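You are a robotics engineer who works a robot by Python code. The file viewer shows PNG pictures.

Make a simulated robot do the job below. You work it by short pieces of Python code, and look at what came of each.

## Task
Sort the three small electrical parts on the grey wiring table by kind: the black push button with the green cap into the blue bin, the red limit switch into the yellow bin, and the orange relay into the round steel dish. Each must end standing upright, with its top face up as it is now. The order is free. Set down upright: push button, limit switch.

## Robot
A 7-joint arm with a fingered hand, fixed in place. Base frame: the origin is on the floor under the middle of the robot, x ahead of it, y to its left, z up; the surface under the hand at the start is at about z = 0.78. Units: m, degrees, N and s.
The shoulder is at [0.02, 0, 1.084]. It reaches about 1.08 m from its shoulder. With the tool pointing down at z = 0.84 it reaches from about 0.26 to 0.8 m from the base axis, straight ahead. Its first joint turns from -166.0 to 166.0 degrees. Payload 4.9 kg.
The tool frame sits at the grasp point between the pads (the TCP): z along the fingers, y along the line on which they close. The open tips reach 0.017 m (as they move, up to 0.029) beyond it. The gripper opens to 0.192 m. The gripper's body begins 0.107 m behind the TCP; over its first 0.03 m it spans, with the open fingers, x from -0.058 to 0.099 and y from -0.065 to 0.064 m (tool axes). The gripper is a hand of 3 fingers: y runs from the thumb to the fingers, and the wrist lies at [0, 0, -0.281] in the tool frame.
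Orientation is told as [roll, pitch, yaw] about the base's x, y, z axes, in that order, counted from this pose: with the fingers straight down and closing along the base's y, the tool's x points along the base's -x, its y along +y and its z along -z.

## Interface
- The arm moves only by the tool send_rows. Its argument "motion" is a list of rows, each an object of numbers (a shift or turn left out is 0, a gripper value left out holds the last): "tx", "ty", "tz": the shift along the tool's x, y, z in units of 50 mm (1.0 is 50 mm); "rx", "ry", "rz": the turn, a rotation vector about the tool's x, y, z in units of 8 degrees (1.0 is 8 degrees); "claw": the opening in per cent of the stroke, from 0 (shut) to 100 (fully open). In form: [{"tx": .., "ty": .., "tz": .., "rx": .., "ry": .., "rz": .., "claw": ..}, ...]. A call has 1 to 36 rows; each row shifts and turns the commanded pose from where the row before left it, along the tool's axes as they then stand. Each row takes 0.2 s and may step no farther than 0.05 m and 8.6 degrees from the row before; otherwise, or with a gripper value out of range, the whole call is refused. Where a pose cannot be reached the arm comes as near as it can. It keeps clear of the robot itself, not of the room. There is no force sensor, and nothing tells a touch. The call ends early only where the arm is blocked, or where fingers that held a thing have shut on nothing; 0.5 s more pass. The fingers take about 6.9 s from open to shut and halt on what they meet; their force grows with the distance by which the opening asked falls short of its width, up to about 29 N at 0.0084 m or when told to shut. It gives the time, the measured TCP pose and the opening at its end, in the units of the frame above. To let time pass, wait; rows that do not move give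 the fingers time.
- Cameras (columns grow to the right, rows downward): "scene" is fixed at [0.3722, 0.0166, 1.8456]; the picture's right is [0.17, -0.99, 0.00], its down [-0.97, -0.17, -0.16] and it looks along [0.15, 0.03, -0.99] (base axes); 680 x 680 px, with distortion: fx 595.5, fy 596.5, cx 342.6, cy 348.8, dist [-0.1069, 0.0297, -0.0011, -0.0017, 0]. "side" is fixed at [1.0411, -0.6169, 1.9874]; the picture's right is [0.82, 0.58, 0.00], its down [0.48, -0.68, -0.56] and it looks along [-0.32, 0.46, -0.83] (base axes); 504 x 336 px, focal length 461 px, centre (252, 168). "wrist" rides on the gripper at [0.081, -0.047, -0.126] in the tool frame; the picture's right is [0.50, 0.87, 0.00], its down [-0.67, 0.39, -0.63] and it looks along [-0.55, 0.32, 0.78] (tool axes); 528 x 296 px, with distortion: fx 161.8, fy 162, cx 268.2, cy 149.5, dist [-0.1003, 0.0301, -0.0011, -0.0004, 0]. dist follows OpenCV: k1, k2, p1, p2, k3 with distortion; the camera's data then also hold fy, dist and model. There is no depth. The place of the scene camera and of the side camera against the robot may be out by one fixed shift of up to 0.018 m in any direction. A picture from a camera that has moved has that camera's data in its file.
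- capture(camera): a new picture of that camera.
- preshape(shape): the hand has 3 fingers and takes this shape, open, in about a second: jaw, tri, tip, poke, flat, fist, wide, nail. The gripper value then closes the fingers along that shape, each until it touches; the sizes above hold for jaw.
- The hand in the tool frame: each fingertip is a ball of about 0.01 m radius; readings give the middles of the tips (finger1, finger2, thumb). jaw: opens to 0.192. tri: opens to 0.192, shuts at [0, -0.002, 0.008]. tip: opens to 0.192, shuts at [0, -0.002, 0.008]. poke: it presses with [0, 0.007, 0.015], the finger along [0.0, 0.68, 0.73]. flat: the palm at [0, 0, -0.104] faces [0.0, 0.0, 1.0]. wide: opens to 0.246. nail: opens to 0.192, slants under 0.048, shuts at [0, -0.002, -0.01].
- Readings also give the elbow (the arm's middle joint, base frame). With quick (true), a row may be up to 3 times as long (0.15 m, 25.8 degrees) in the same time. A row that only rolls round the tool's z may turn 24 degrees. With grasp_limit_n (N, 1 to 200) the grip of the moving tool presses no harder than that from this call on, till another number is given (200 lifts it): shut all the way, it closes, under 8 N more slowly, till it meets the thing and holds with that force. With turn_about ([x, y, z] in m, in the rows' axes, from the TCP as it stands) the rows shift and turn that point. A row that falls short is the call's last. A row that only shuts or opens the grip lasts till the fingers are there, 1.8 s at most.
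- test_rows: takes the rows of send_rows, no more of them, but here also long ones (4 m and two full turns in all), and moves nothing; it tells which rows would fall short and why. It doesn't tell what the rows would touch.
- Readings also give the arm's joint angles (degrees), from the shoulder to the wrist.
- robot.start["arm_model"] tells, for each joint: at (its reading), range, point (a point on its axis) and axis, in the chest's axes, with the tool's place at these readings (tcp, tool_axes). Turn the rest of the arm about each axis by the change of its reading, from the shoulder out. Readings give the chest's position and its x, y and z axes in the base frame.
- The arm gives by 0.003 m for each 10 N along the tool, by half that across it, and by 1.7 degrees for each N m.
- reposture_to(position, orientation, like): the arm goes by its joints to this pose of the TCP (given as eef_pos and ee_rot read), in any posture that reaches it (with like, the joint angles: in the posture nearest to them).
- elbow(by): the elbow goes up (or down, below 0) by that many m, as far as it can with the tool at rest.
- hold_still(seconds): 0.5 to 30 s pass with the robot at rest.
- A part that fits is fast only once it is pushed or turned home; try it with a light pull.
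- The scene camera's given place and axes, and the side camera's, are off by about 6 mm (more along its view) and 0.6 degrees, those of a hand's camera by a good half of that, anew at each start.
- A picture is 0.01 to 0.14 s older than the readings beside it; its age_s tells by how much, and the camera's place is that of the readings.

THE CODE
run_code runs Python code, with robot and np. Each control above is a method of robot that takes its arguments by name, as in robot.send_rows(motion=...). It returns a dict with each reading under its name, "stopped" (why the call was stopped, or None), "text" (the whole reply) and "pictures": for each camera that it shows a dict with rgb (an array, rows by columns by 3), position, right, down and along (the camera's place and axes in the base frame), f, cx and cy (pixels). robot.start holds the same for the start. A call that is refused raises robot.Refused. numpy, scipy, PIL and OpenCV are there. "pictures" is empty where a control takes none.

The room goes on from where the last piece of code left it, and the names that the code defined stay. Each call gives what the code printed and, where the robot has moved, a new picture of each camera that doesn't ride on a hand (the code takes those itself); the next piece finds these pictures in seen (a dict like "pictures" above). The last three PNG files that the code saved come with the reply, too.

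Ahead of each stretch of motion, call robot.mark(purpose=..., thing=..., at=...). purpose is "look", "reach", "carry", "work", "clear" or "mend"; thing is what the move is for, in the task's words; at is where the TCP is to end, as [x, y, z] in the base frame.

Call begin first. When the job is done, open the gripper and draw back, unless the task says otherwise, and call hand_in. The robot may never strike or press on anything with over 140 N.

Request:
begin()

```text
The code runs in /workdir/runs/start0.
time_s: 0.0
eef_pos: [0.5494, 0.3141, 1.0321]
ee_rot: [0.0, -0.1, 0.1]
opening: 0.192
shape: jaw
fingertips: [[0.0905, 0.0535, 0.0073], [-0.0911, 0.0527, 0.0077], [-0.0003, -0.1056, 0.0075]]
joint angles: [-37.1, 23.6, 5.6, 76.3, 0.0, 74.4, -52.9]
elbow: [0.1768, 0.1171, 1.3899]
chest position: [-0.0006, 0.0007, 1.0843]
chest axes: [[1.0, 0.0, -0.0001], [0.0, 1.0, -0.0001], [0.0001, 0.0001, 1.0]]
at 0 s; pictures: scene, side
```

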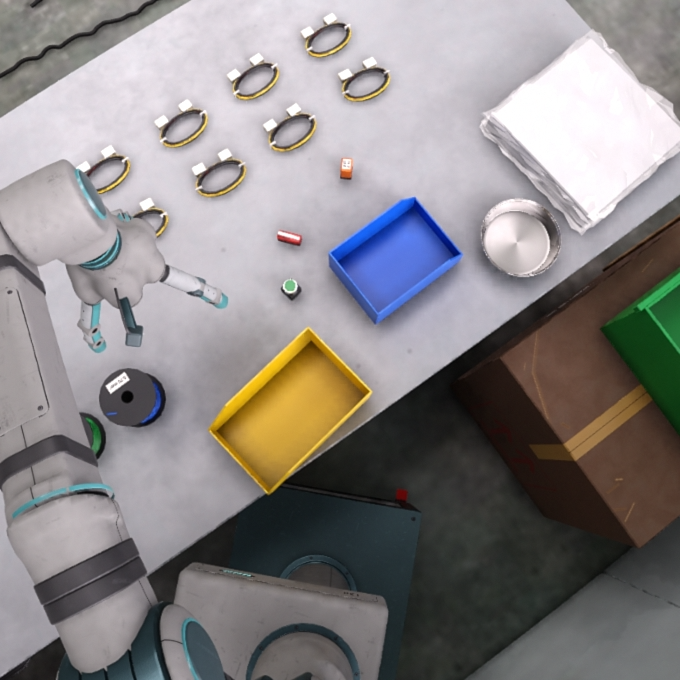

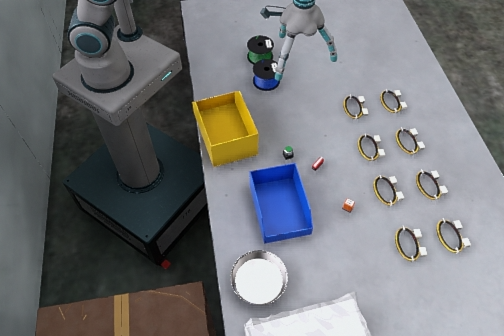

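```python
import cv2, json
from PIL import Image
s=robot.start
print(s.keys())
for k,v in s.items():
    if k not in('pictures',): print(k, v)
for c,p in s['pictures'].items():
    print(c,{k:(v if k!='rgb' else v.shape) for k,v in p.items()})
def crop(p,box,sc,name):
    im=Image.fromarray(np.asarray(p['rgb']).astype(np.uint8)).crop(box)
    im=im.resize((im.width*sc,im.height*sc),Image.BICUBIC); im.save(name)
crop(s['pictures']['scene'],(250,140,380,320),6,'a.png')
crop(s['pictures']['side'],(265,130,375,225),9,'b.png')
w=robot.capture(camera='wrist')
print(w.keys())
p=w['pictures']['wrist']
print({k:(v if k!='rgb' else v.shape) for k,v in p.items()})
crop(p,(0,0,528,296),2,'c.png')
```

```text
dict_keys(['stopped', 'text', 'time_s', 'eef_pos', 'ee_rot', 'opening', 'shape', 'fingertips', 'joint angles', 'elbow', 'chest position', 'chest axes', 'pictures', 'arm_model'])
stopped None
text time_s: 0.0
eef_pos: [0.5494, 0.3141, 1.0321]
ee_rot: [0.0, -0.1, 0.1]
opening: 0.192
shape: jaw
fingertips: [[0.0905, 0.0535, 0.0073], [-0.0911, 0.0527, 0.0077], [-0.0003, -0.1056, 0.0075]]
joint angles: [-37.1, 23.6, 5.6, 76.3, 0.0, 74.4, -52.9]
elbow: [0.1768, 0.1171, 1.3899]
chest position: [-0.0006, 0.0007, 1.0843]
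chest axes: [[1.0, 0.0, -0.0001], [0.0, 1.0, -0.0001], [0.0001, 0.0001, 1.0]]
time_s 0.0
eef_pos [0.5494, 0.3141, 1.0321]
ee_rot [0.0, -0.1, 0.1]
opening 0.192
shape jaw
fingertips [[0.0905, 0.0535, 0.0073], [-0.0911, 0.0527, 0.0077], [-0.0003, -0.1056, 0.0075]]
joint angles [-37.1, 23.6, 5.6, 76.3, 0.0, 74.4, -52.9]
elbow [0.1768, 0.1171, 1.3899]
chest position [-0.0006, 0.0007, 1.0843]
chest axes [[1.0, 0.0, -0.0001], [0.0, 1.0, -0.0001], [0.0001, 0.0001, 1.0]]
arm_model {'at': [-37.08, 23.63, 5.61, 76.33, 0.01, 74.43, -52.93], 'range': [[-164.0, 164.0], [-84.0, 118.0], [-26.0, 95.0], [2.0, 147.0], [-164.0, 164.0], [-115.0, 115.0], [-172.0, 172.0]], 'point': [[0.0199, -0.0001, -0.1732], [0.0199, -0.0001, 0.0002], [0.0778, 0.0436, 0.1659], [0.1758, 0.1177, 0.3044], [0.2879, 0.2024, 0.3064], [0.5492, 0.3144, 0.2296], [0.5492, 0.3144, 0.1596]], 'axis': [[0.0001, 0.0001, -1.0], [-0.603, 0.7978, 0.0], [-0.603, 0.7978, 0.0], [-0.603, 0.7978, 0.0], [0.7685, 0.5809, -0.2683], [-0.6029, 0.7978, 0.0002], [0.0001, 0.0003, -1.0]], 'slides': [False, False, False, False, False, False, False], 'tcp': [0.5492, 0.3145, -0.0516], 'tool_axes': [[-1.0, -0.0002, -0.0001], [-0.0002, 1.0, 0.0003], [0.0001, 0.0003, -1.0]]}
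scene {'position': array([0.3722, 0.0166, 1.8456]), 'right': array([ 0.1713, -0.9852,  0.    ]), 'down': array([-0.973 , -0.1692, -0.1568]), 'along': array([ 0.1545,  0.0269, -0.9876]), 'f': 595.5, 'cx': 342.6, 'cy': 348.8, 'fy': 596.5, 'dist': array([-0.1069,  0.0297, -0.0011, -0.0017,  0.    ]), 'model': 'radial', 'age_s': 0.101, 'rgb': (680, 680, 3)}
wrist {'position': array([0.4694, 0.2674, 1.1557]), 'right': array([-0.5   ,  0.866 ,  0.0017]), 'down': array([0.6722, 0.3869, 0.6312]), 'along': array([ 0.546 ,  0.3168, -0.7756]), 'f': 161.8, 'cx': 268.2, 'cy': 149.5, 'fy': 162.0, 'dist': array([-0.1003,  0.0301, -0.0011, -0.0004,  0.    ]), 'model': 'radial', 'age_s': 0.029, 'rgb': (296, 528, 3)}
side {'position': array([ 1.0411, -0.6169,  1.9874]), 'right': array([0.8161, 0.5779, 0.    ]), 'down': array([ 0.4782, -0.6753, -0.5615]), 'along': array([-0.3245,  0.4583, -0.8275]), 'f': 460.9, 'cx': 252.0, 'cy': 168.0, 'age_s': 0.112, 'rgb': (336, 504, 3)}
dict_keys(['stopped', 'text', 'taken', 'pictures'])
{'position': array([0.4694, 0.2674, 1.1557]), 'right': array([-0.5   ,  0.866 ,  0.0017]), 'down': array([0.6722, 0.3869, 0.6312]), 'along': array([ 0.546 ,  0.3168, -0.7756]), 'f': 161.8, 'cx': 268.2, 'cy': 149.5, 'fy': 162.0, 'dist': array([-0.1003,  0.0301, -0.0011, -0.0004,  0.    ]), 'model': 'radial', 'age_s': 0.029, 'rgb': (296, 528, 3)}
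at 0 s; pictures: a.png, b.png, c.png
```

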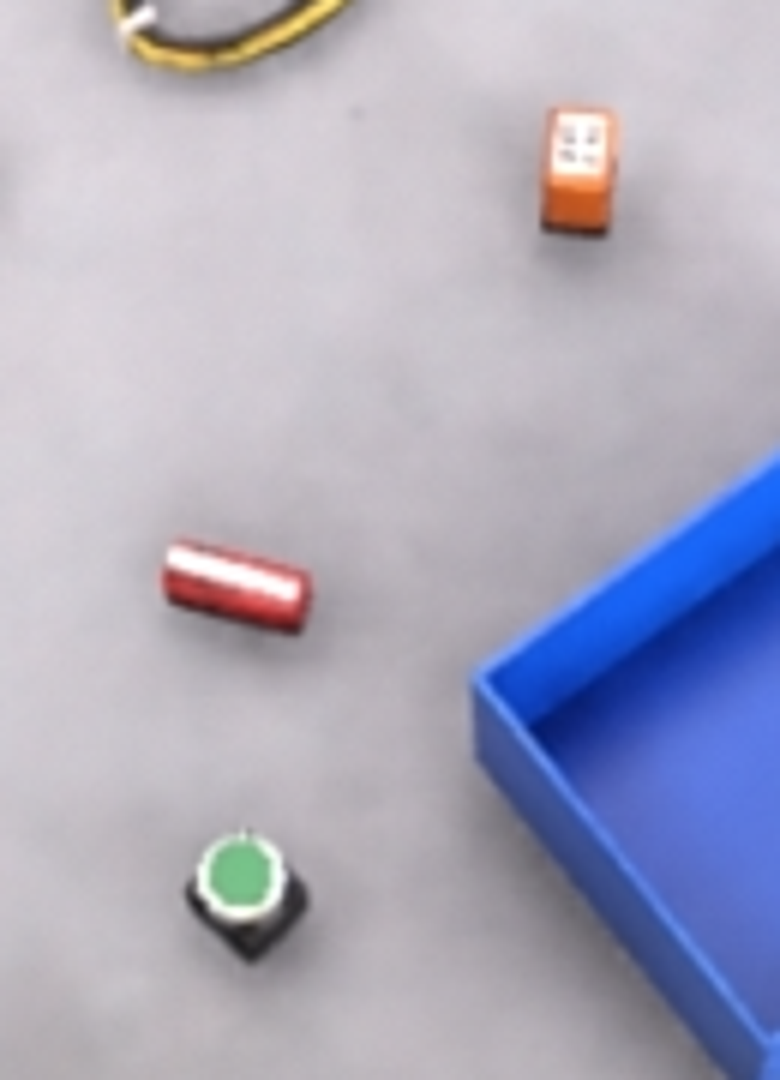

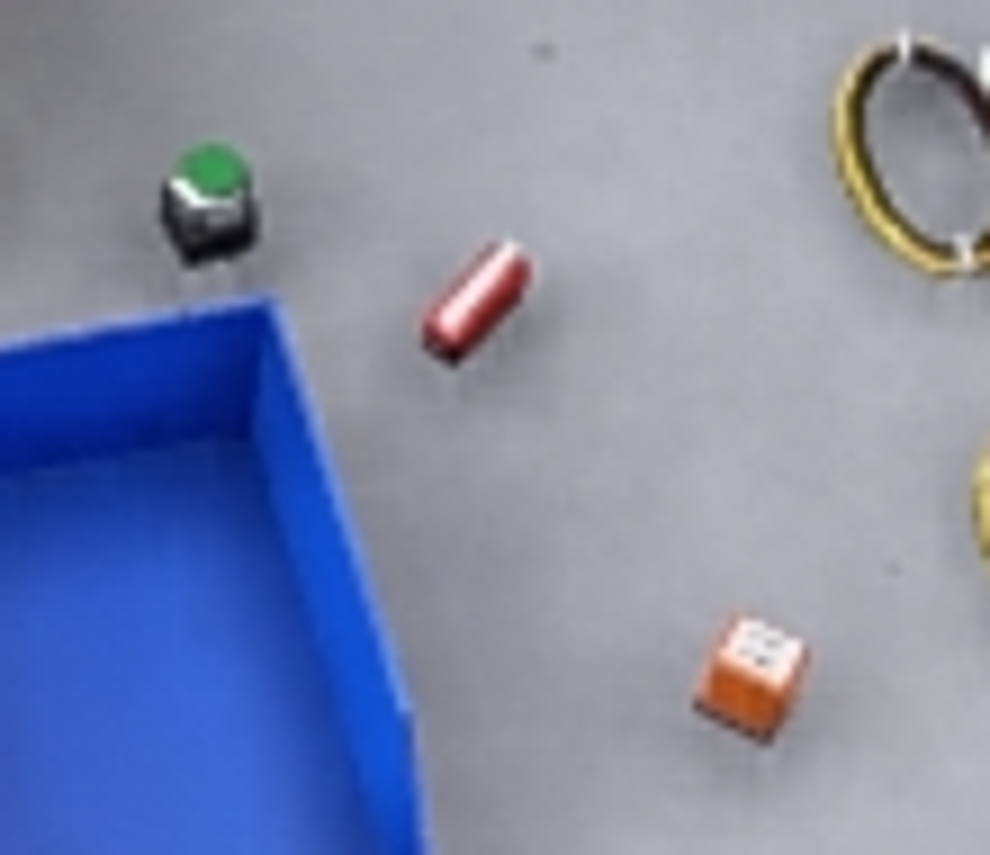

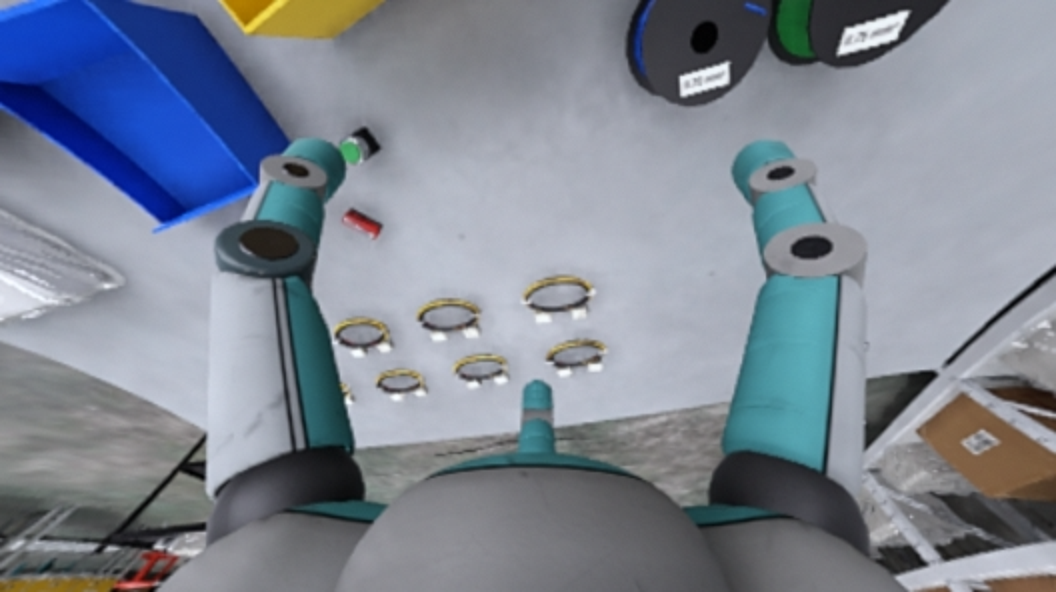

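```python
from scipy.spatial.transform import Rotation as Rot
from scipy.optimize import least_squares
def Kd(p):
    K=np.array([[p['f'],0,p['cx']],[0,p.get('fy',p['f']),p['cy']],[0,0,1.]])
    return K,np.array(p.get('dist',np.zeros(5)),float)
def Rc(p):
    R=np.array([p['right'],p['down'],p['along']],float).T
    u,_,vt=np.linalg.svd(R); return u@vt
def ray(p,uv):
    K,d=Kd(p)
    n=cv2.undistortPointsIter(np.array([[uv]],float),K,d,None,None,(3,100,1e-9))[0,0]
    v=Rc(p)@np.array([n[0],n[1],1]); return np.array(p['position'],float),v/np.linalg.norm(v)
def proj(p,X):
    K,d=Kd(p); X=np.atleast_2d(X)
    Xc=(X-np.array(p['position']))@Rc(p)
    return cv2.projectPoints(Xc.reshape(-1,1,3),np.zeros(3),np.zeros(3),K,d)[0].reshape(-1,2)
def onz(p,uv,z):
    o,v=ray(p,uv); return o+v*(z-o[2])/v[2]
def tri(obs):
    A=np.zeros((3,3));b=np.zeros(3)
    for p,uv in obs:
        o,v=ray(p,uv);M=np.eye(3)-np.outer(v,v);A+=M;b+=M@o
    X=np.linalg.solve(A,b)
    return X,[np.round(proj(p,X)[0]-uv,1) for p,uv in obs]
np.set_printoptions(precision=4,suppress=True)
S0=s['pictures']['scene'];D0=s['pictures']['side'];W0=p
sa=lambda x,y:(250+x/6-.5,140+y/6-.5)
sb=lambda x,y:(265+x/9-.5,130+y/9-.5)
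sc=lambda x,y:(x/2-.5,y/2-.5)
print('btn',tri([(S0,sa(241,876)),(D0,sb(213,170))]),tri([(S0,sa(241,876)),(D0,sb(213,170)),(W0,sc(350,153))]))
print('sw',tri([(S0,sa(234,573)),(D0,sb(476,290))]))
print('relay',tri([(S0,sa(581,143)),(D0,sb(762,648))]))
print('spot',tri([(S0,sa(357,113)),(D0,sb(895,569))]))
print('spot2',tri([(S0,(222,250)),(D0,sb(543,50))]),tri([(S0,(222,250)),(D0,sb(543,50)),(W0,sc(462,237))]))
R0=np.diag([-1.,1,-1])
def Rof(rpy): return Rot.from_euler('xyz',rpy,degrees=True).as_matrix()@R0
tips=np.array(s['eef_pos'])+np.array(s['fingertips'])@Rof(s['ee_rot']).T
print(tips,proj(S0,tips),proj(D0,tips),proj(W0,tips))
crop(S0,(190,170,590,510),3,'a.png')
crop(D0,(180,70,380,320),4,'b.png')
crop(S0,(60,180,250,370),5,'c.png')
```

```text
btn (array([0.6307, 0.1583, 0.8152]), [array([-0.5, -0.6]), array([-0.4,  0.2])]) (array([0.6309, 0.1521, 0.8266]), [array([ 2.4, -1.9]), array([-1.2, -0.7]), array([2.5, 1. ])])
sw (array([0.7285, 0.1801, 0.7975]), [array([-0.2, -0.2]), array([-0.1,  0.1])])
relay (array([0.8808, 0.0991, 0.8135]), [array([-0.7, -0.9]), array([-0.7,  0.3])])
spot (array([0.8976, 0.1753, 0.7758]), [array([-0.8, -1. ]), array([-0.7,  0.3])])
spot2 (array([0.6868, 0.3024, 0.7751]), [array([-0.4, -0.6]), array([-0.4,  0.2])]) (array([0.6865, 0.2911, 0.7888]), [array([ 3.9, -1.8]), array([-1.6, -0.3]), array([3. , 1.6])])
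[[0.4588 0.3674 1.0246]
 [0.6404 0.367  1.0246]
 [0.5499 0.2085 1.0246]] [[109.6116 338.189 ]
 [138.891  218.1961]
 [230.9963 294.7842]] [[282.0386  38.8523]
 [332.8185  62.4927]
 [278.2903  81.0723]] [[378.2126  87.9363]
 [268.533  199.5087]
 [157.7613  87.2393]]
at 0 s; pictures: a.png, b.png, c.png
```

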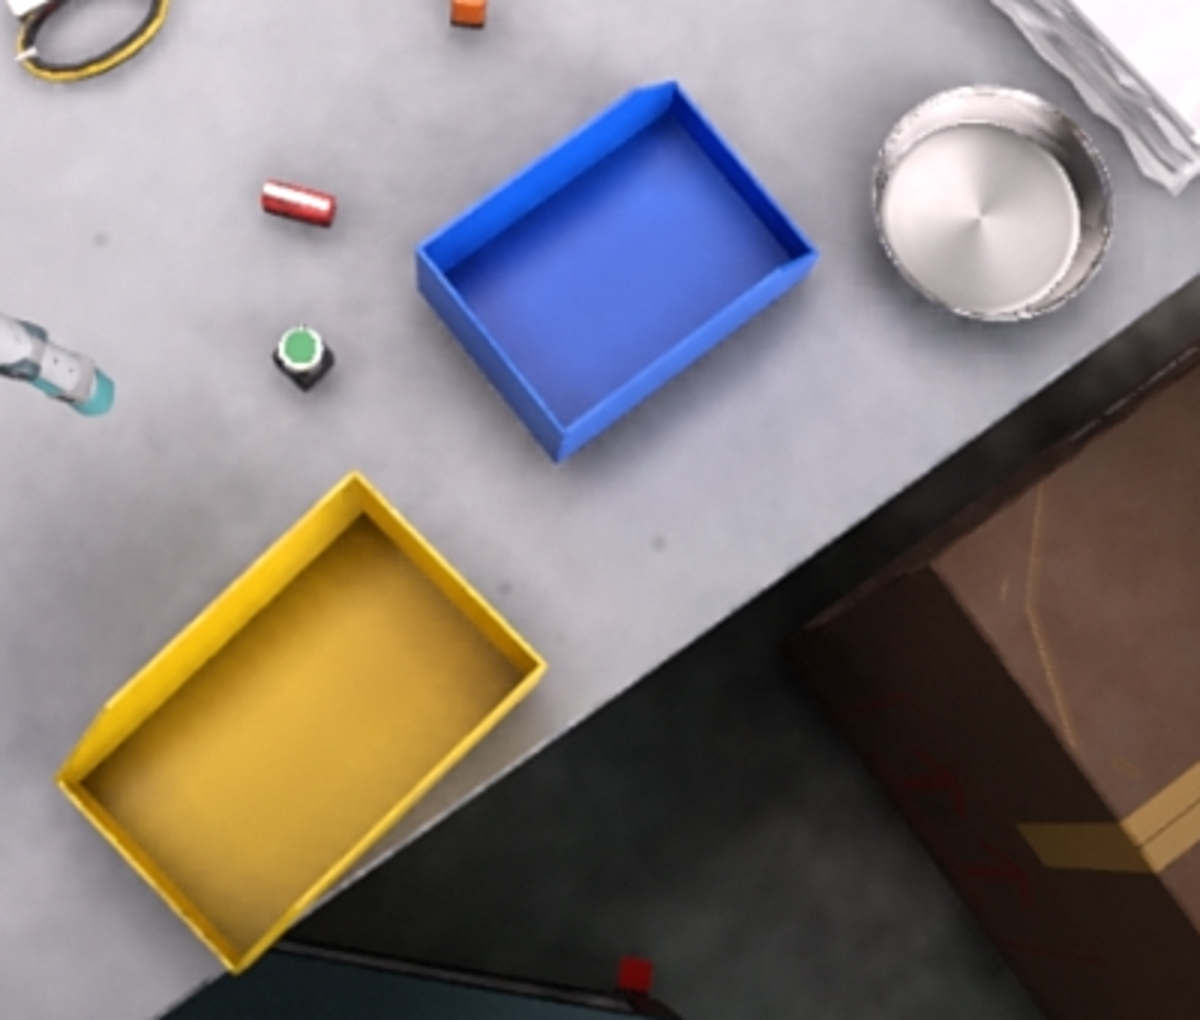

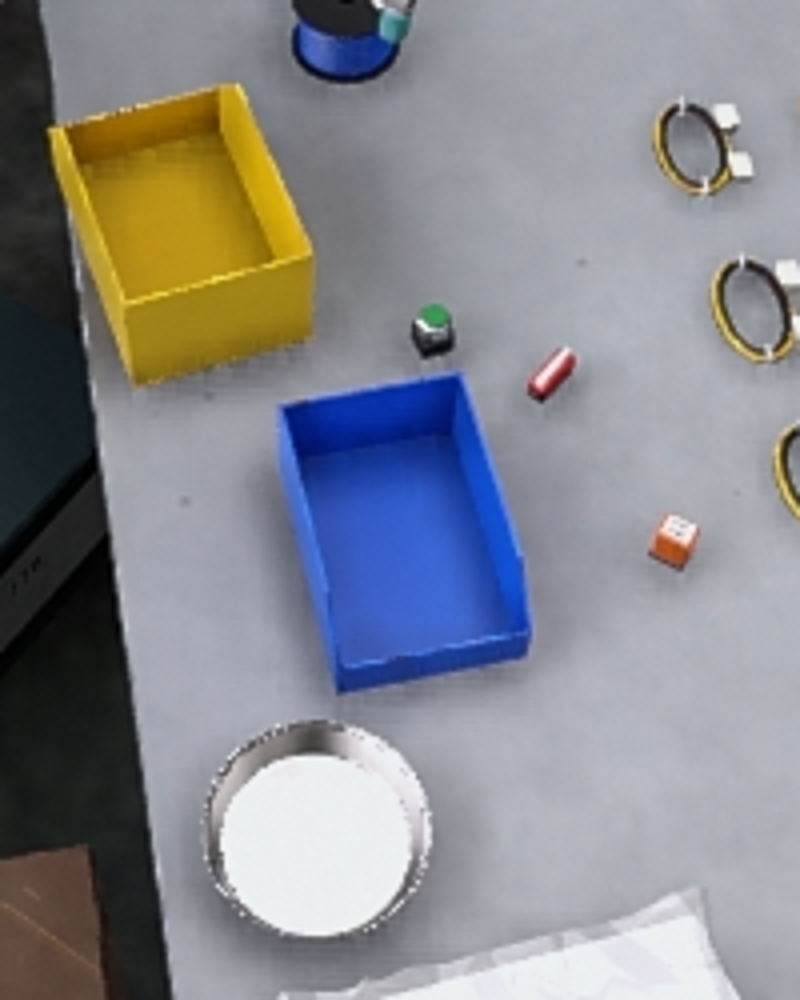

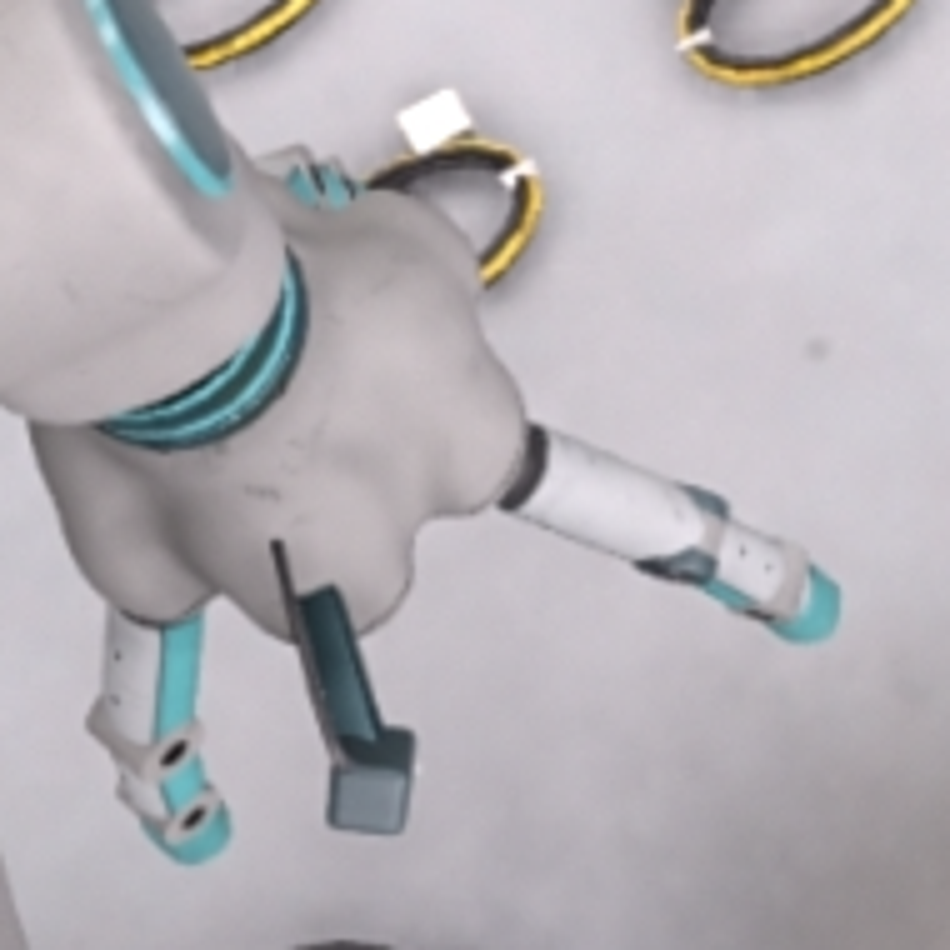

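```python
def avg(cam,n=8):
    ps=[robot.capture(camera=cam)['pictures'][cam] for _ in range(n)]
    q=dict(ps[-1]); q['rgb']=np.mean([np.asarray(x['rgb'],float) for x in ps],0); return q
S0=avg('scene');D0=avg('side');W0=avg('wrist')
def gcrop(p,box,sc,name,pts=None,step=10):
    x0,y0,x1,y1=box
    im=np.clip(np.asarray(p['rgb'],np.float32)[y0:y1,x0:x1],0,255)
    im=np.clip(cv2.resize(im,None,fx=sc,fy=sc,interpolation=cv2.INTER_CUBIC),0,255).astype(np.uint8).copy()
    for x in range((x0//step+1)*step,x1,step):
        X=int((x-x0+.5)*sc); cv2.line(im,(X,0),(X,8),(255,0,255),1); cv2.putText(im,str(x),(X-12,20),0,.38,(255,0,255),1)
    for y in range((y0//step+1)*step,y1,step):
        Y=int((y-y0+.5)*sc); cv2.line(im,(0,Y),(8,Y),(255,0,255),1); cv2.putText(im,str(y),(10,Y+4),0,.38,(255,0,255),1)
    if pts is not None:
        for u,v in pts:
            if abs(u)<3000 and abs(v)<3000: cv2.circle(im,(int((u-x0+.5)*sc),int((v-y0+.5)*sc)),2,(255,0,255),-1)
    if name: Image.fromarray(im).save(name)
    return im
gcrop(D0,(240,10,350,100),9,'a.png')
gcrop(W0,(0,0,264,220),4,'b.png',step=20)
gcrop(W0,(220,0,484,240),4,'c.png',step=20)
```

```text
at 0 s; pictures: a.png, b.png, c.png
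```

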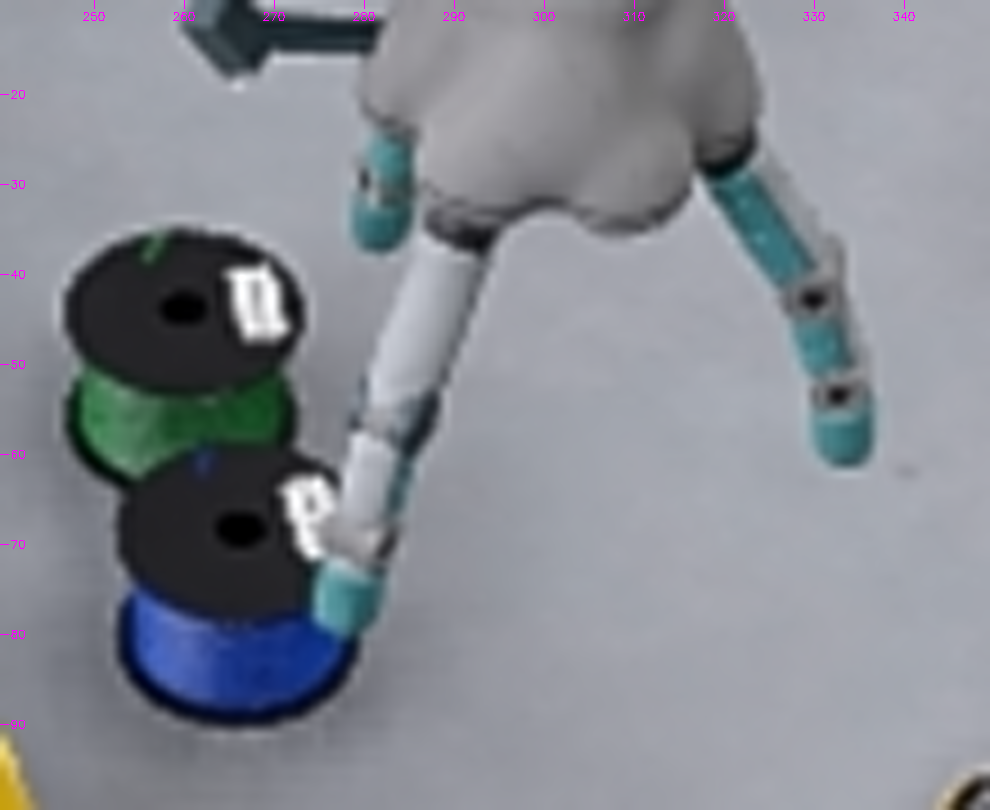

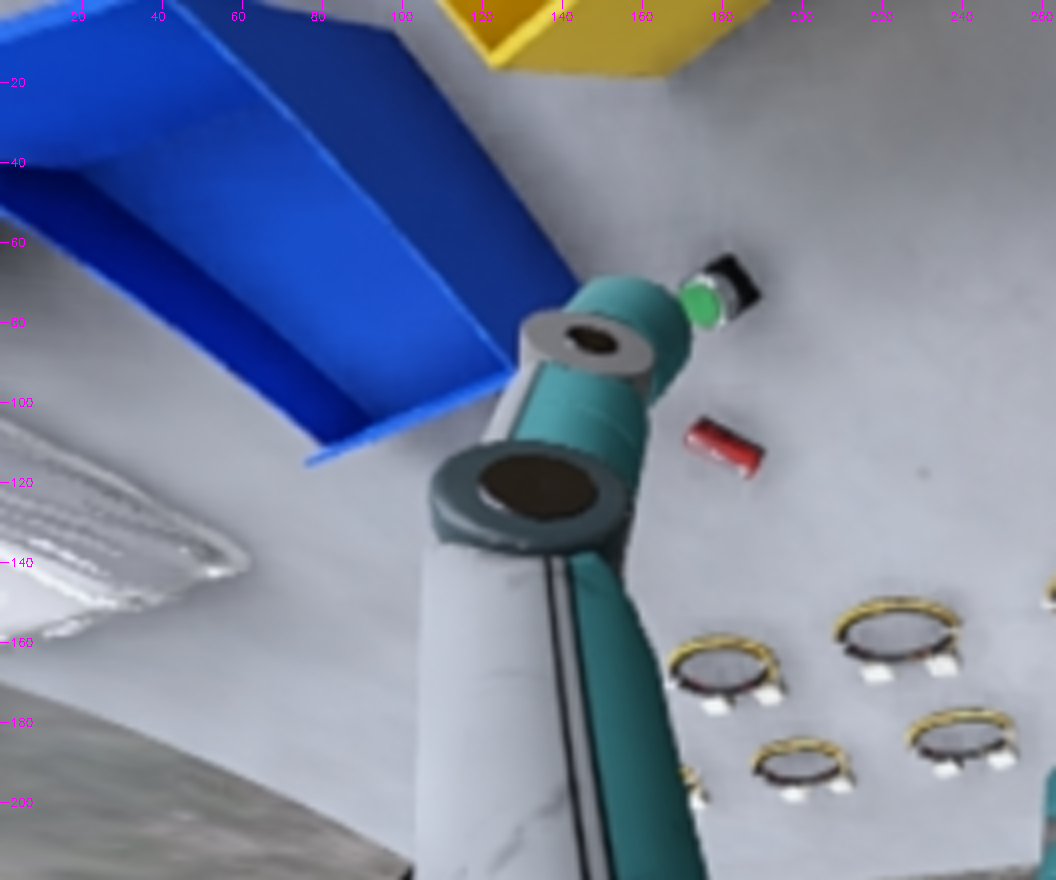

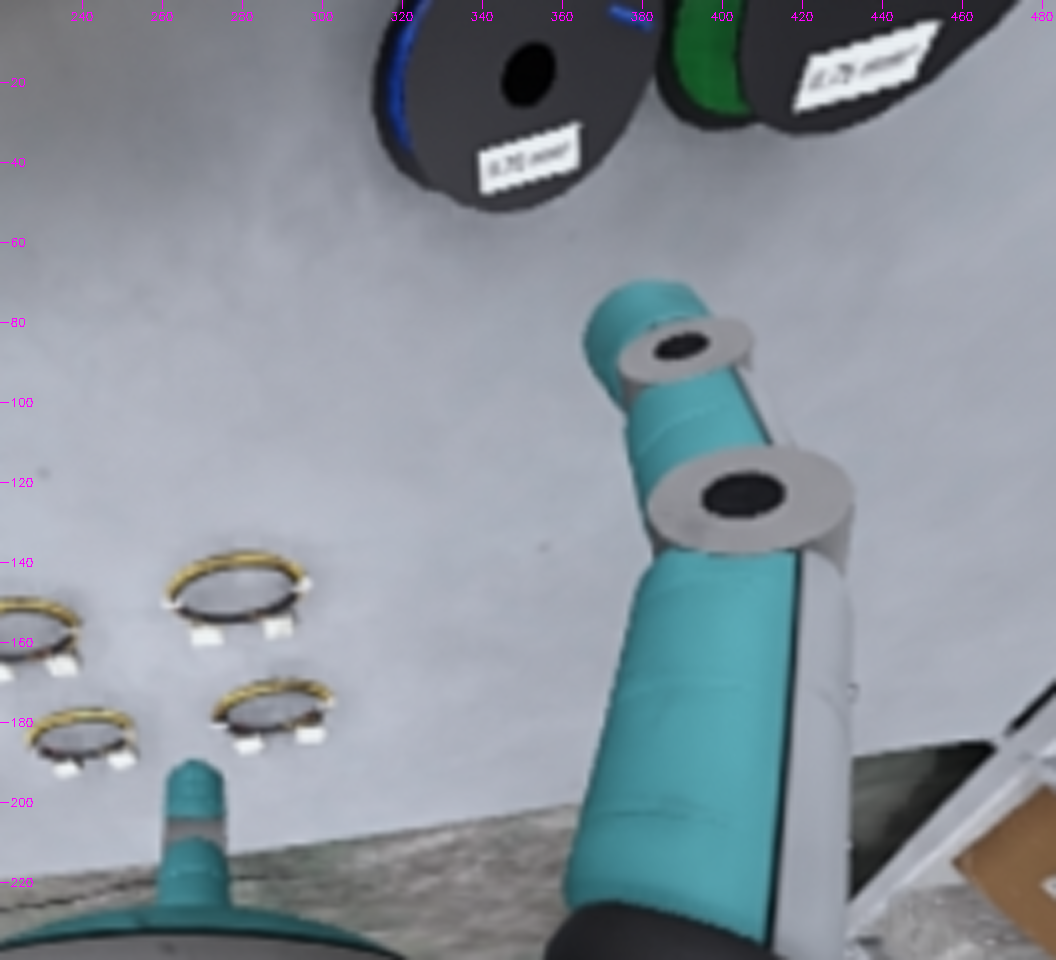

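```python
gcrop(S0,(70,0,400,250),3,'a.png',step=20)
gcrop(D0,(330,75,480,275),5,'b.png',step=20)
gcrop(S0,(70,270,240,440),6,'c.png',step=20)
```

```text
at 0 s; pictures: a.png, b.png, c.png
```

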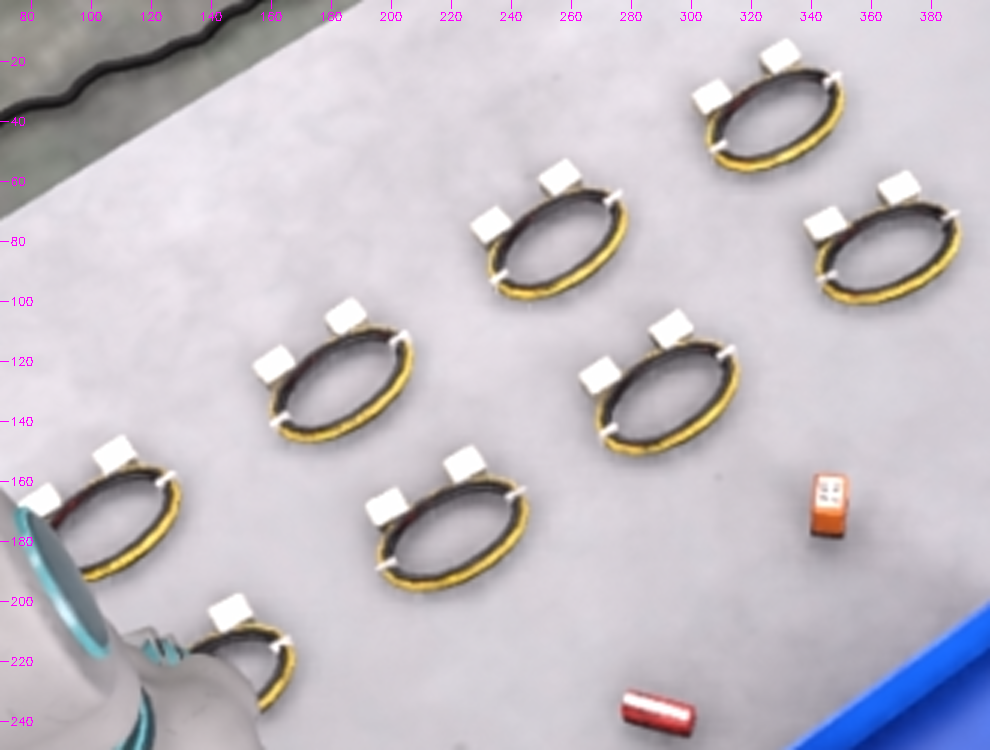

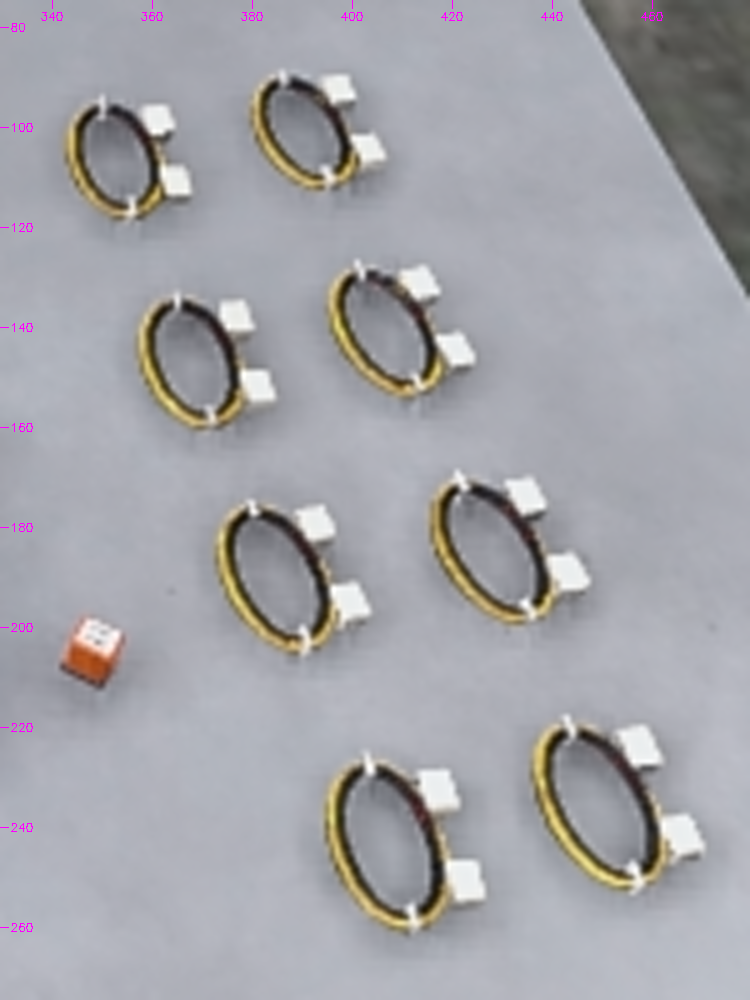

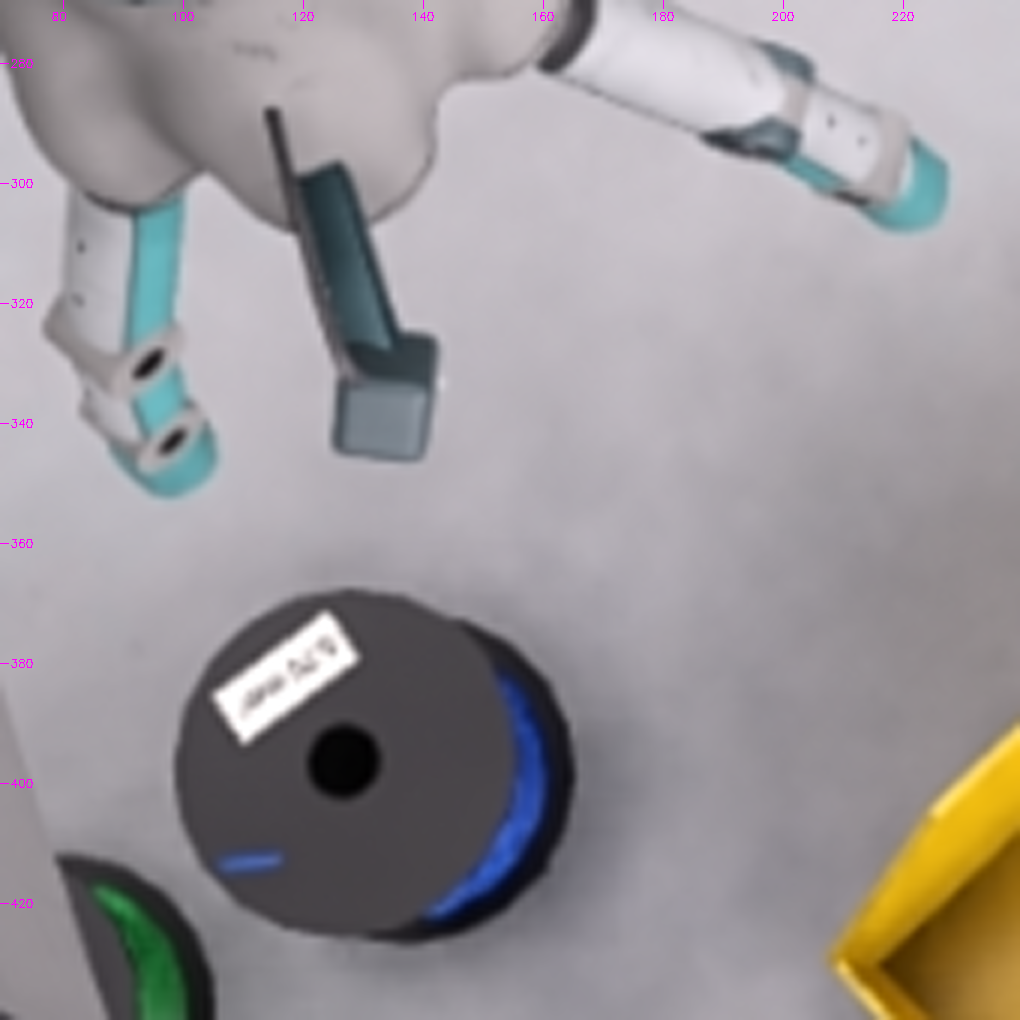

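```python
def mk(x0,y0,sc): return lambda x,y:(x0+x/sc-.5,y0+y/sc-.5)
A=mk(70,0,3);B=mk(330,75,5);Wb=mk(0,0,4);Wc=mk(220,0,4);A2=mk(70,270,6);B2=mk(240,10,9);A3=mk(190,170,3);B3=mk(180,70,4)
obs=[] # (name, view, uv, sigma)
def add(view,f,d,sig=0.5):
    for k,v in d.items(): obs.append((k,view,np.array(f(*v)),sig))
add('S',A,dict(N1b=(230,612),F1b=(114,454),N2a=(387,507),N2b=(464,463),N3a=(600,374),N3b=(670,328),N4a=(825,223),N4b=(899,187),F2a=(274,364),F2b=(346,316),F3a=(491,224),F3b=(560,177),F4a=(712,96),F4b=(780,55),spot1=(719,477)))
add('D',B,dict(N1a=(157,119),N1b=(176,182),F1a=(339,88),F1b=(368,149),N2a=(236,316),N2b=(257,385),F2a=(419,282),F2b=(455,350),N3a=(314,523),N3b=(350,601),F3a=(524,495),F3b=(568,571),N4a=(437,789),N4b=(465,880),F4a=(639,746),F4b=(681,835),spot1=(172,591)))
add('W0',Wb,dict(N2a=(941,664),N2b=(876,673),N3a=(768,694),N3b=(716,705),F2a=(1001,759),F2b=(946,768),F3a=(840,785),F3b=(794,794),spot2=(923,472),cap=(701,305),Y1=(494,66)))
add('W0',Wc,dict(N1a=(277,627),N1b=(206,635),F1a=(311,734),F1b=(248,744),hole=(529,75),spot3=(544,548),gl=(866,66),bl=(530,159)))
add('S',A2,dict(hole=(344,761),bl=(286,678)))
add('D',B2,dict(hole=(240,529),spot3=(906,471),gl=(257,303)))
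add('S',A3,dict(spot2=(100,239),Y1=(355,475),Y2=(544,664),Y3=(237,971),Y4=(60,779),spot4=(659,543),spot5=(505,588),B1=(420,249),B2=(565,432),B3=(816,255),B4=(674,84)))
add('D',B3,dict(Y1=(311,254),Y2=(126,304),spot4=(185,501),spot5=(208,396),B1=(461,375),B2=(280,407),B4=(529,629),B3=(338,667)))
add('S',sa,dict(cap=(241,876),sw=(234,573),rel=(581,143)))
add('D',sb,dict(cap=(213,168),spot2=(543,50),sw=(476,290),rel=(762,648)))
known={'f1':tips[0],'f2':tips[1],'th':tips[2]}
add('S',A2,dict(f1=(172,452),th=(903,187)),0.8)
add('D',B2,dict(f1=(379,224),f2=(843,437),th=(345,606)),0.6)
add('W0',Wb,dict(th=(630,340)),2);add('W0',Wc,dict(f1=(642,340),f2=(194,788)),2)
views={'S':S0,'D':D0,'W0':W0}
def corr(p,x):
    # x: shift and turn in the camera's own axes
    R=Rc(p);q=dict(p);q['position']=np.array(p['position'])+R@x[:3]
    R2=R@Rot.from_rotvec(x[3:6]).as_matrix();q['right'],q['down'],q['along']=R2.T;return q
def BA(verbose=True):
    global CX,PT,ZT
    cnt={}
    for k,v,uv,sg in obs: cnt.setdefault(k,[]).append((views[v],uv))
    names=[k for k in cnt if k not in known and len(cnt[k])>1]
    wv=[v for v in views if v[0]=='W']
    X0=np.concatenate([np.zeros(18),[0.78],np.zeros(6*len(wv))]+[tri(cnt[k])[0] for k in names]); n0=19+6*len(wv)
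    def unpack(x):
        cams={}
        for v,p in views.items():
            if v[0]=='W': i=wv.index(v); cams[v]=corr(p,x[12:18]+x[19+6*i:25+6*i])
            else: cams[v]=corr(p,x[0:6] if v[0]=='S' else x[6:12])
        P=dict(known);P.update({k:x[n0+3*i:n0+3+3*i] for i,k in enumerate(names)});return cams,P
    byv={}
    for k,v,uv,sg in obs:
        if k in names or k in known: byv.setdefault(v,[]).append((k,uv,sg))
    def res(x):
        cams,P=unpack(x);r=[]
        for v,L in byv.items():
            r.append(((proj(cams[v],np.array([P[k] for k,_,_ in L]))-np.array([u for _,u,_ in L]))/np.array([[g] for _,_,g in L])).ravel())
        r+=[x[0:3]/.011,x[3:6]/np.radians(.5),x[6:9]/.011,x[9:12]/np.radians(.5),x[12:15]/.0025,x[15:18]/np.radians(.3),[(x[18]-.78)/.005]]
        for i in range(len(wv)): r+=[x[19+6*i:22+6*i]/.0005,x[22+6*i:25+6*i]/np.radians(.1)]
        r.append([(P[k][2]-x[18])/.0003 for k in names if k.startswith('spot')])
        zz=np.array([P[k][2] for k in names if k[0] in 'NF']); r.append((zz-zz.mean())/.001)
        return np.concatenate(r)
    o=least_squares(res,X0,x_scale=0.01,loss='soft_l1',f_scale=2.)
    cams,PT=unpack(o.x);CX=o.x[:18];ZT=o.x[18]
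    sd=np.sqrt(np.diag(np.linalg.inv(o.jac.T@o.jac)))
    print('cost',o.cost,'n',len(o.fun),len(o.x),'ZT',ZT,sd[18])
    for i,c in enumerate('SDW'): print(c,o.x[6*i:6*i+3],np.degrees(o.x[6*i+3:6*i+6]),sd[6*i:6*i+3])
    for k,v,uv,sg in obs:
        if k in PT:
            e=proj(cams[v],PT[k])[0]-uv
            if np.abs(e).max()>2*sg: print('  big',k,v,e)
    if verbose:
        for i,k in enumerate(names):
            if k[0] not in 'NF': print(k,PT[k],sd[n0+3*i:n0+3+3*i])
    return cams
cams=BA()
def C(p,kind): return corr(p,CX[{'S':slice(0,6),'D':slice(6,12),'W':slice(12,18)}[kind]])
print(cams['S']['position']-S0['position'],cams['D']['position']-D0['position'])
```

```text
cost 13.540098608659761 n 222 124 ZT 0.7819744882162966 0.0022455763696211995
S [ 0.0058 -0.0065  0.0062] [0.1711 0.4986 0.0711] [0.0039 0.0035 0.0042]
D [0.0019 0.0118 0.0058] [-0.0076 -0.1003  0.2499] [0.0057 0.0049 0.0069]
W [ 0.0008  0.0012 -0.0003] [-0.4887 -0.2657 -0.2378] [0.0013 0.0012 0.0012]
spot1 [0.9041 0.1578 0.782 ] [0.0025 0.0021 0.0023]
spot2 [0.6971 0.283  0.782 ] [0.0016 0.0015 0.0023]
cap [0.6406 0.1436 0.8183] [0.0014 0.0014 0.0025]
Y1 [0.5591 0.0925 0.8881] [0.0012 0.0013 0.002 ]
hole [0.3983 0.3772 0.8427] [0.0013 0.0018 0.0037]
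spot3 [0.5703 0.6156 0.782 ] [0.0019 0.0031 0.0023]
gl [0.3251 0.4961 0.8331] [0.0054 0.0084 0.0109]
bl [0.4185 0.3979 0.8455] [0.0012 0.0029 0.0067]
Y2 [ 0.474  -0.0257  0.8909] [0.0015 0.0018 0.003 ]
spot4 [ 0.568  -0.0866  0.782 ] [0.0018 0.0022 0.0023]
spot5 [0.5254 0.0002 0.782 ] [0.0016 0.0019 0.0023]
B1 [0.6997 0.0814 0.8591] [0.0017 0.0017 0.0029]
B2 [ 0.6077 -0.0177  0.8597] [0.0016 0.0019 0.003 ]
B3 [ 0.7495 -0.15    0.8217] [0.0023 0.0025 0.0031]
B4 [ 0.8418 -0.0501  0.822 ] [0.0024 0.0023 0.003 ]
sw [0.7378 0.1645 0.8022] [0.0018 0.0017 0.0033]
rel [0.8879 0.0832 0.8189] [0.0024 0.0021 0.0031]
[ 0.0083 -0.0045 -0.0051] [ 0.0053 -0.0042 -0.0114]
at 0 s; pictures: none, as the robot has not moved
```

```python
Sc,Dc,Wc0=cams['S'],cams['D'],cams['W0']
def zoom(p,X,h=18,sc=14,segs=None,gam=1.0):
    u,v=np.round(proj(p,X)[0]).astype(int)
    im=np.asarray(p['rgb'],np.float32); im=cv2.copyMakeBorder(im,200,200,200,200,cv2.BORDER_CONSTANT)
    x0,y0=u-h,v-h
    im=im[y0+200:y0+200+2*h,x0+200:x0+200+2*h]
    im=np.clip(cv2.resize(im,None,fx=sc,fy=sc,interpolation=cv2.INTER_CUBIC),0,255)
    im=(255*(im/255)**gam).astype(np.uint8).copy()
    cv2.putText(im,f'{x0},{y0} x{sc}',(4,14),0,.45,(255,0,255),1)
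    if segs is not None:
        for a,b in segs:
            q=(proj(p,np.array([a,b]))-[x0,y0]+.5)*sc
            cv2.line(im,tuple(int(t) for t in q[0]),tuple(int(t) for t in q[1]),(0,255,255),1,cv2.LINE_AA)
    return im
def box(c,yaw,L,Wd,z0,z1):
    a=np.radians(yaw);e=np.array([np.cos(a),np.sin(a)]);f=np.array([-e[1],e[0]])
    P=[np.array(c[:2])+e*L/2*i+f*Wd/2*j for i,j in((1,1),(1,-1),(-1,-1),(-1,1))]
    sg=[]
    for i in range(4):
        for z in(z0,z1): sg.append((np.r_[P[i],z],np.r_[P[(i+1)%4],z]))
        sg.append((np.r_[P[i],z0],np.r_[P[i],z1]))
    return sg
def circ(c,r,z,n=32):
    P=[np.array([c[0]+r*np.cos(t),c[1]+r*np.sin(t),z]) for t in np.linspace(0,2*np.pi,n+1)]
    return list(zip(P[:-1],P[1:]))
for nm,k,g in(('a.png','cap',.6),('b.png','sw',1),('c.png','rel',1)):
    X=PT[k].copy();X[2]=(X[2]+ZT)/2
    Image.fromarray(np.hstack([zoom(c,X,gam=g) for c in ((Sc,Dc,Wc0) if k!='rel' else (Sc,Dc))])).save(nm)
```

```text
at 0 s; pictures: a.png, b.png, c.png
```

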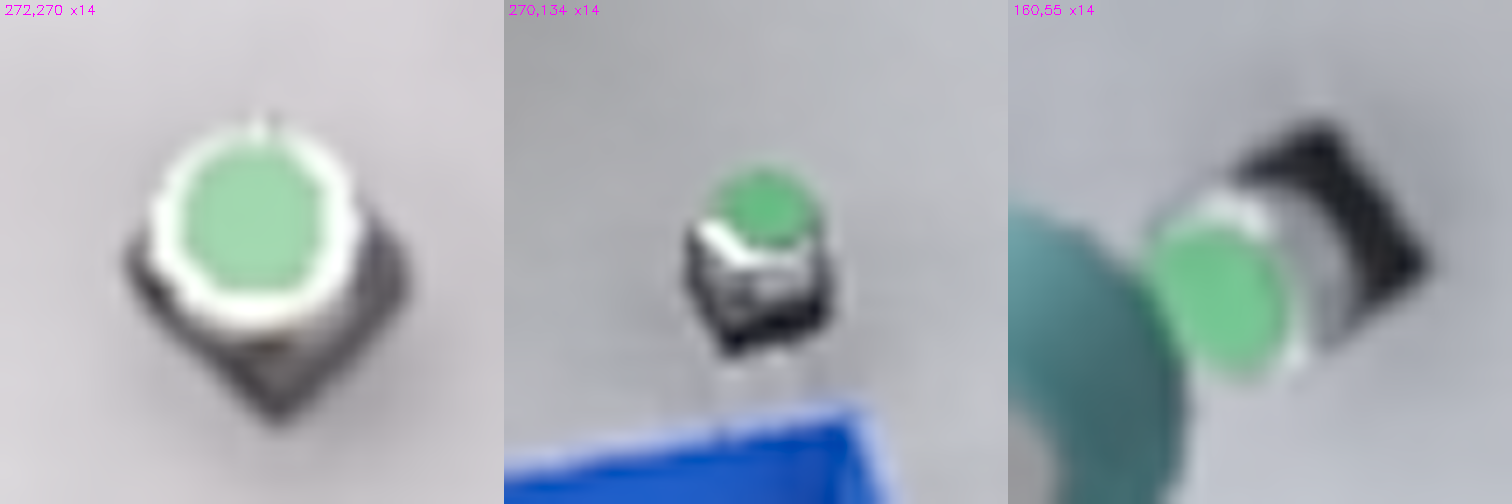

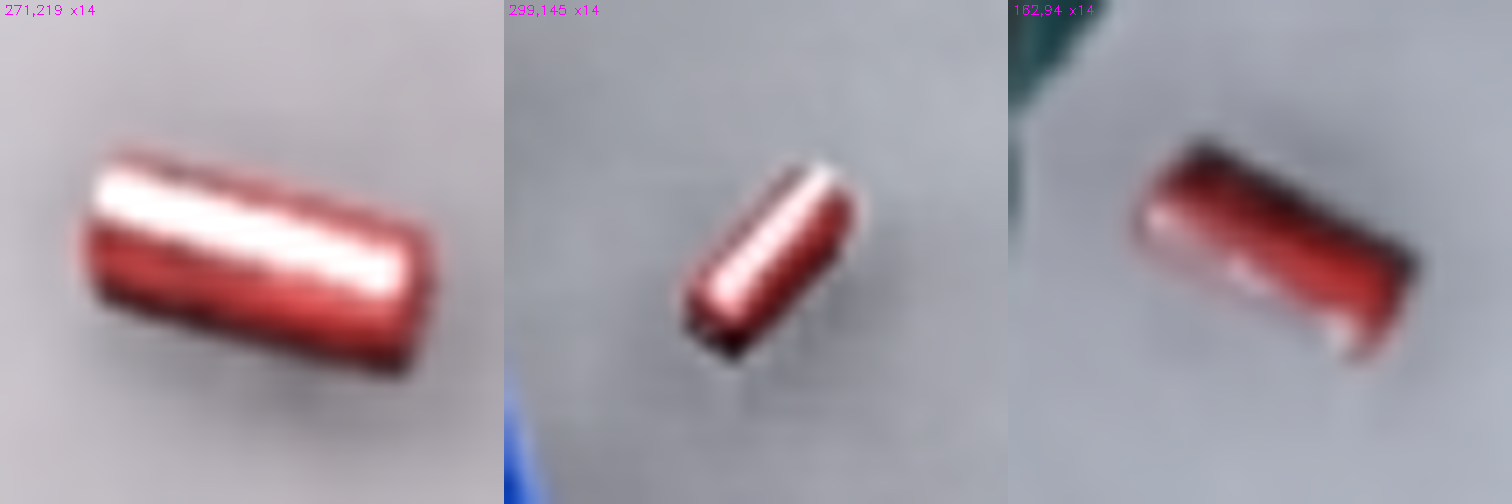

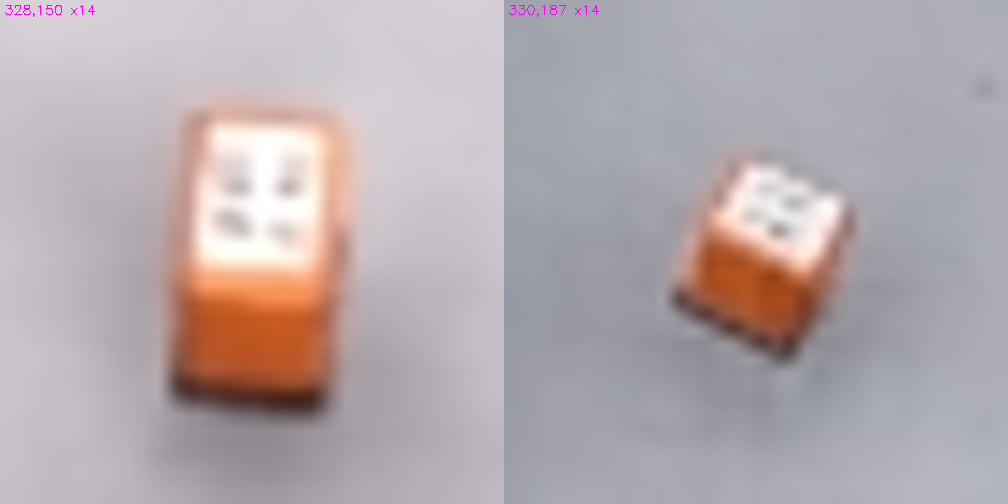

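```python
m=mk(272,270,14)
for q in((125,275),(277,428),(413,290)): print('btn S',onz(Sc,m(*q),ZT))
m=mk(160,55,14)
for q in((1325-1008,117),(1436-1008,266)): print('btn W',onz(Wc0,m(*q),ZT))
m=mk(270,134,14)
for q in((727-504,358),(833-504,325)): print('btn D',onz(Dc,m(*q),ZT))
m=mk(271,219,14)
for q in((95,300),(408,381)): print('sw S',onz(Sc,m(*q),ZT))
m=mk(299,145,14)
for q in((682-504,325),(735-504,363)): print('sw D',onz(Dc,m(*q),ZT))
m=mk(162,94,14)
for q in((1200-1008,136),(1422-1008,258)): print('sw W',onz(Wc0,m(*q),ZT))
m=mk(328,150,14)
for q in((168,403),(328,414)): print('rel S',onz(Sc,m(*q),ZT))
m=mk(330,187,14)
for q in((667-504,305),(792-504,364)): print('rel D',onz(Dc,m(*q),ZT))
mod={'cap':box((.6406,.1436),55,.027,.027,ZT,ZT+.02)+circ((.6406,.1436),.0135,ZT+.033)+circ((.6406,.1436),.01,ZT+.037),
     'sw':box((.7372,.1635),85,.043,.0145,ZT,ZT+.018),
     'rel':box((.8875,.0825),6,.028,.0215,ZT,ZT+.035)}
for nm,k,g in(('a.png','cap',.6),('b.png','sw',1),('c.png','rel',1)):
    X=PT[k].copy();X[2]=(X[2]+ZT)/2
    Image.fromarray(np.hstack([zoom(c,X,gam=g,segs=mod[k]) for c in ((Sc,Dc,Wc0) if k!='rel' else (Sc,Dc))])).save(nm)
```

```text
btn S [0.6404 0.1632 0.782 ]
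btn S [0.6236 0.1398 0.782 ]
btn S [0.6448 0.1256 0.782 ]
btn W [0.6231 0.1399 0.782 ]
btn W [0.637  0.1612 0.782 ]
btn D [0.6434 0.1273 0.782 ]
btn D [0.6582 0.1488 0.782 ]
sw S [0.7321 0.1866 0.782 ]
sw S [0.7281 0.1435 0.782 ]
sw D [0.7275 0.1457 0.782 ]
sw D [0.7424 0.1437 0.782 ]
sw W [0.727  0.1447 0.782 ]
sw W [0.7313 0.187  0.782 ]
rel S [0.8734 0.0934 0.782 ]
rel S [0.8756 0.0717 0.782 ]
rel D [0.8746 0.072  0.782 ]
rel D [0.903  0.0746 0.782 ]
at 0 s; pictures: a.png, b.png, c.png
```

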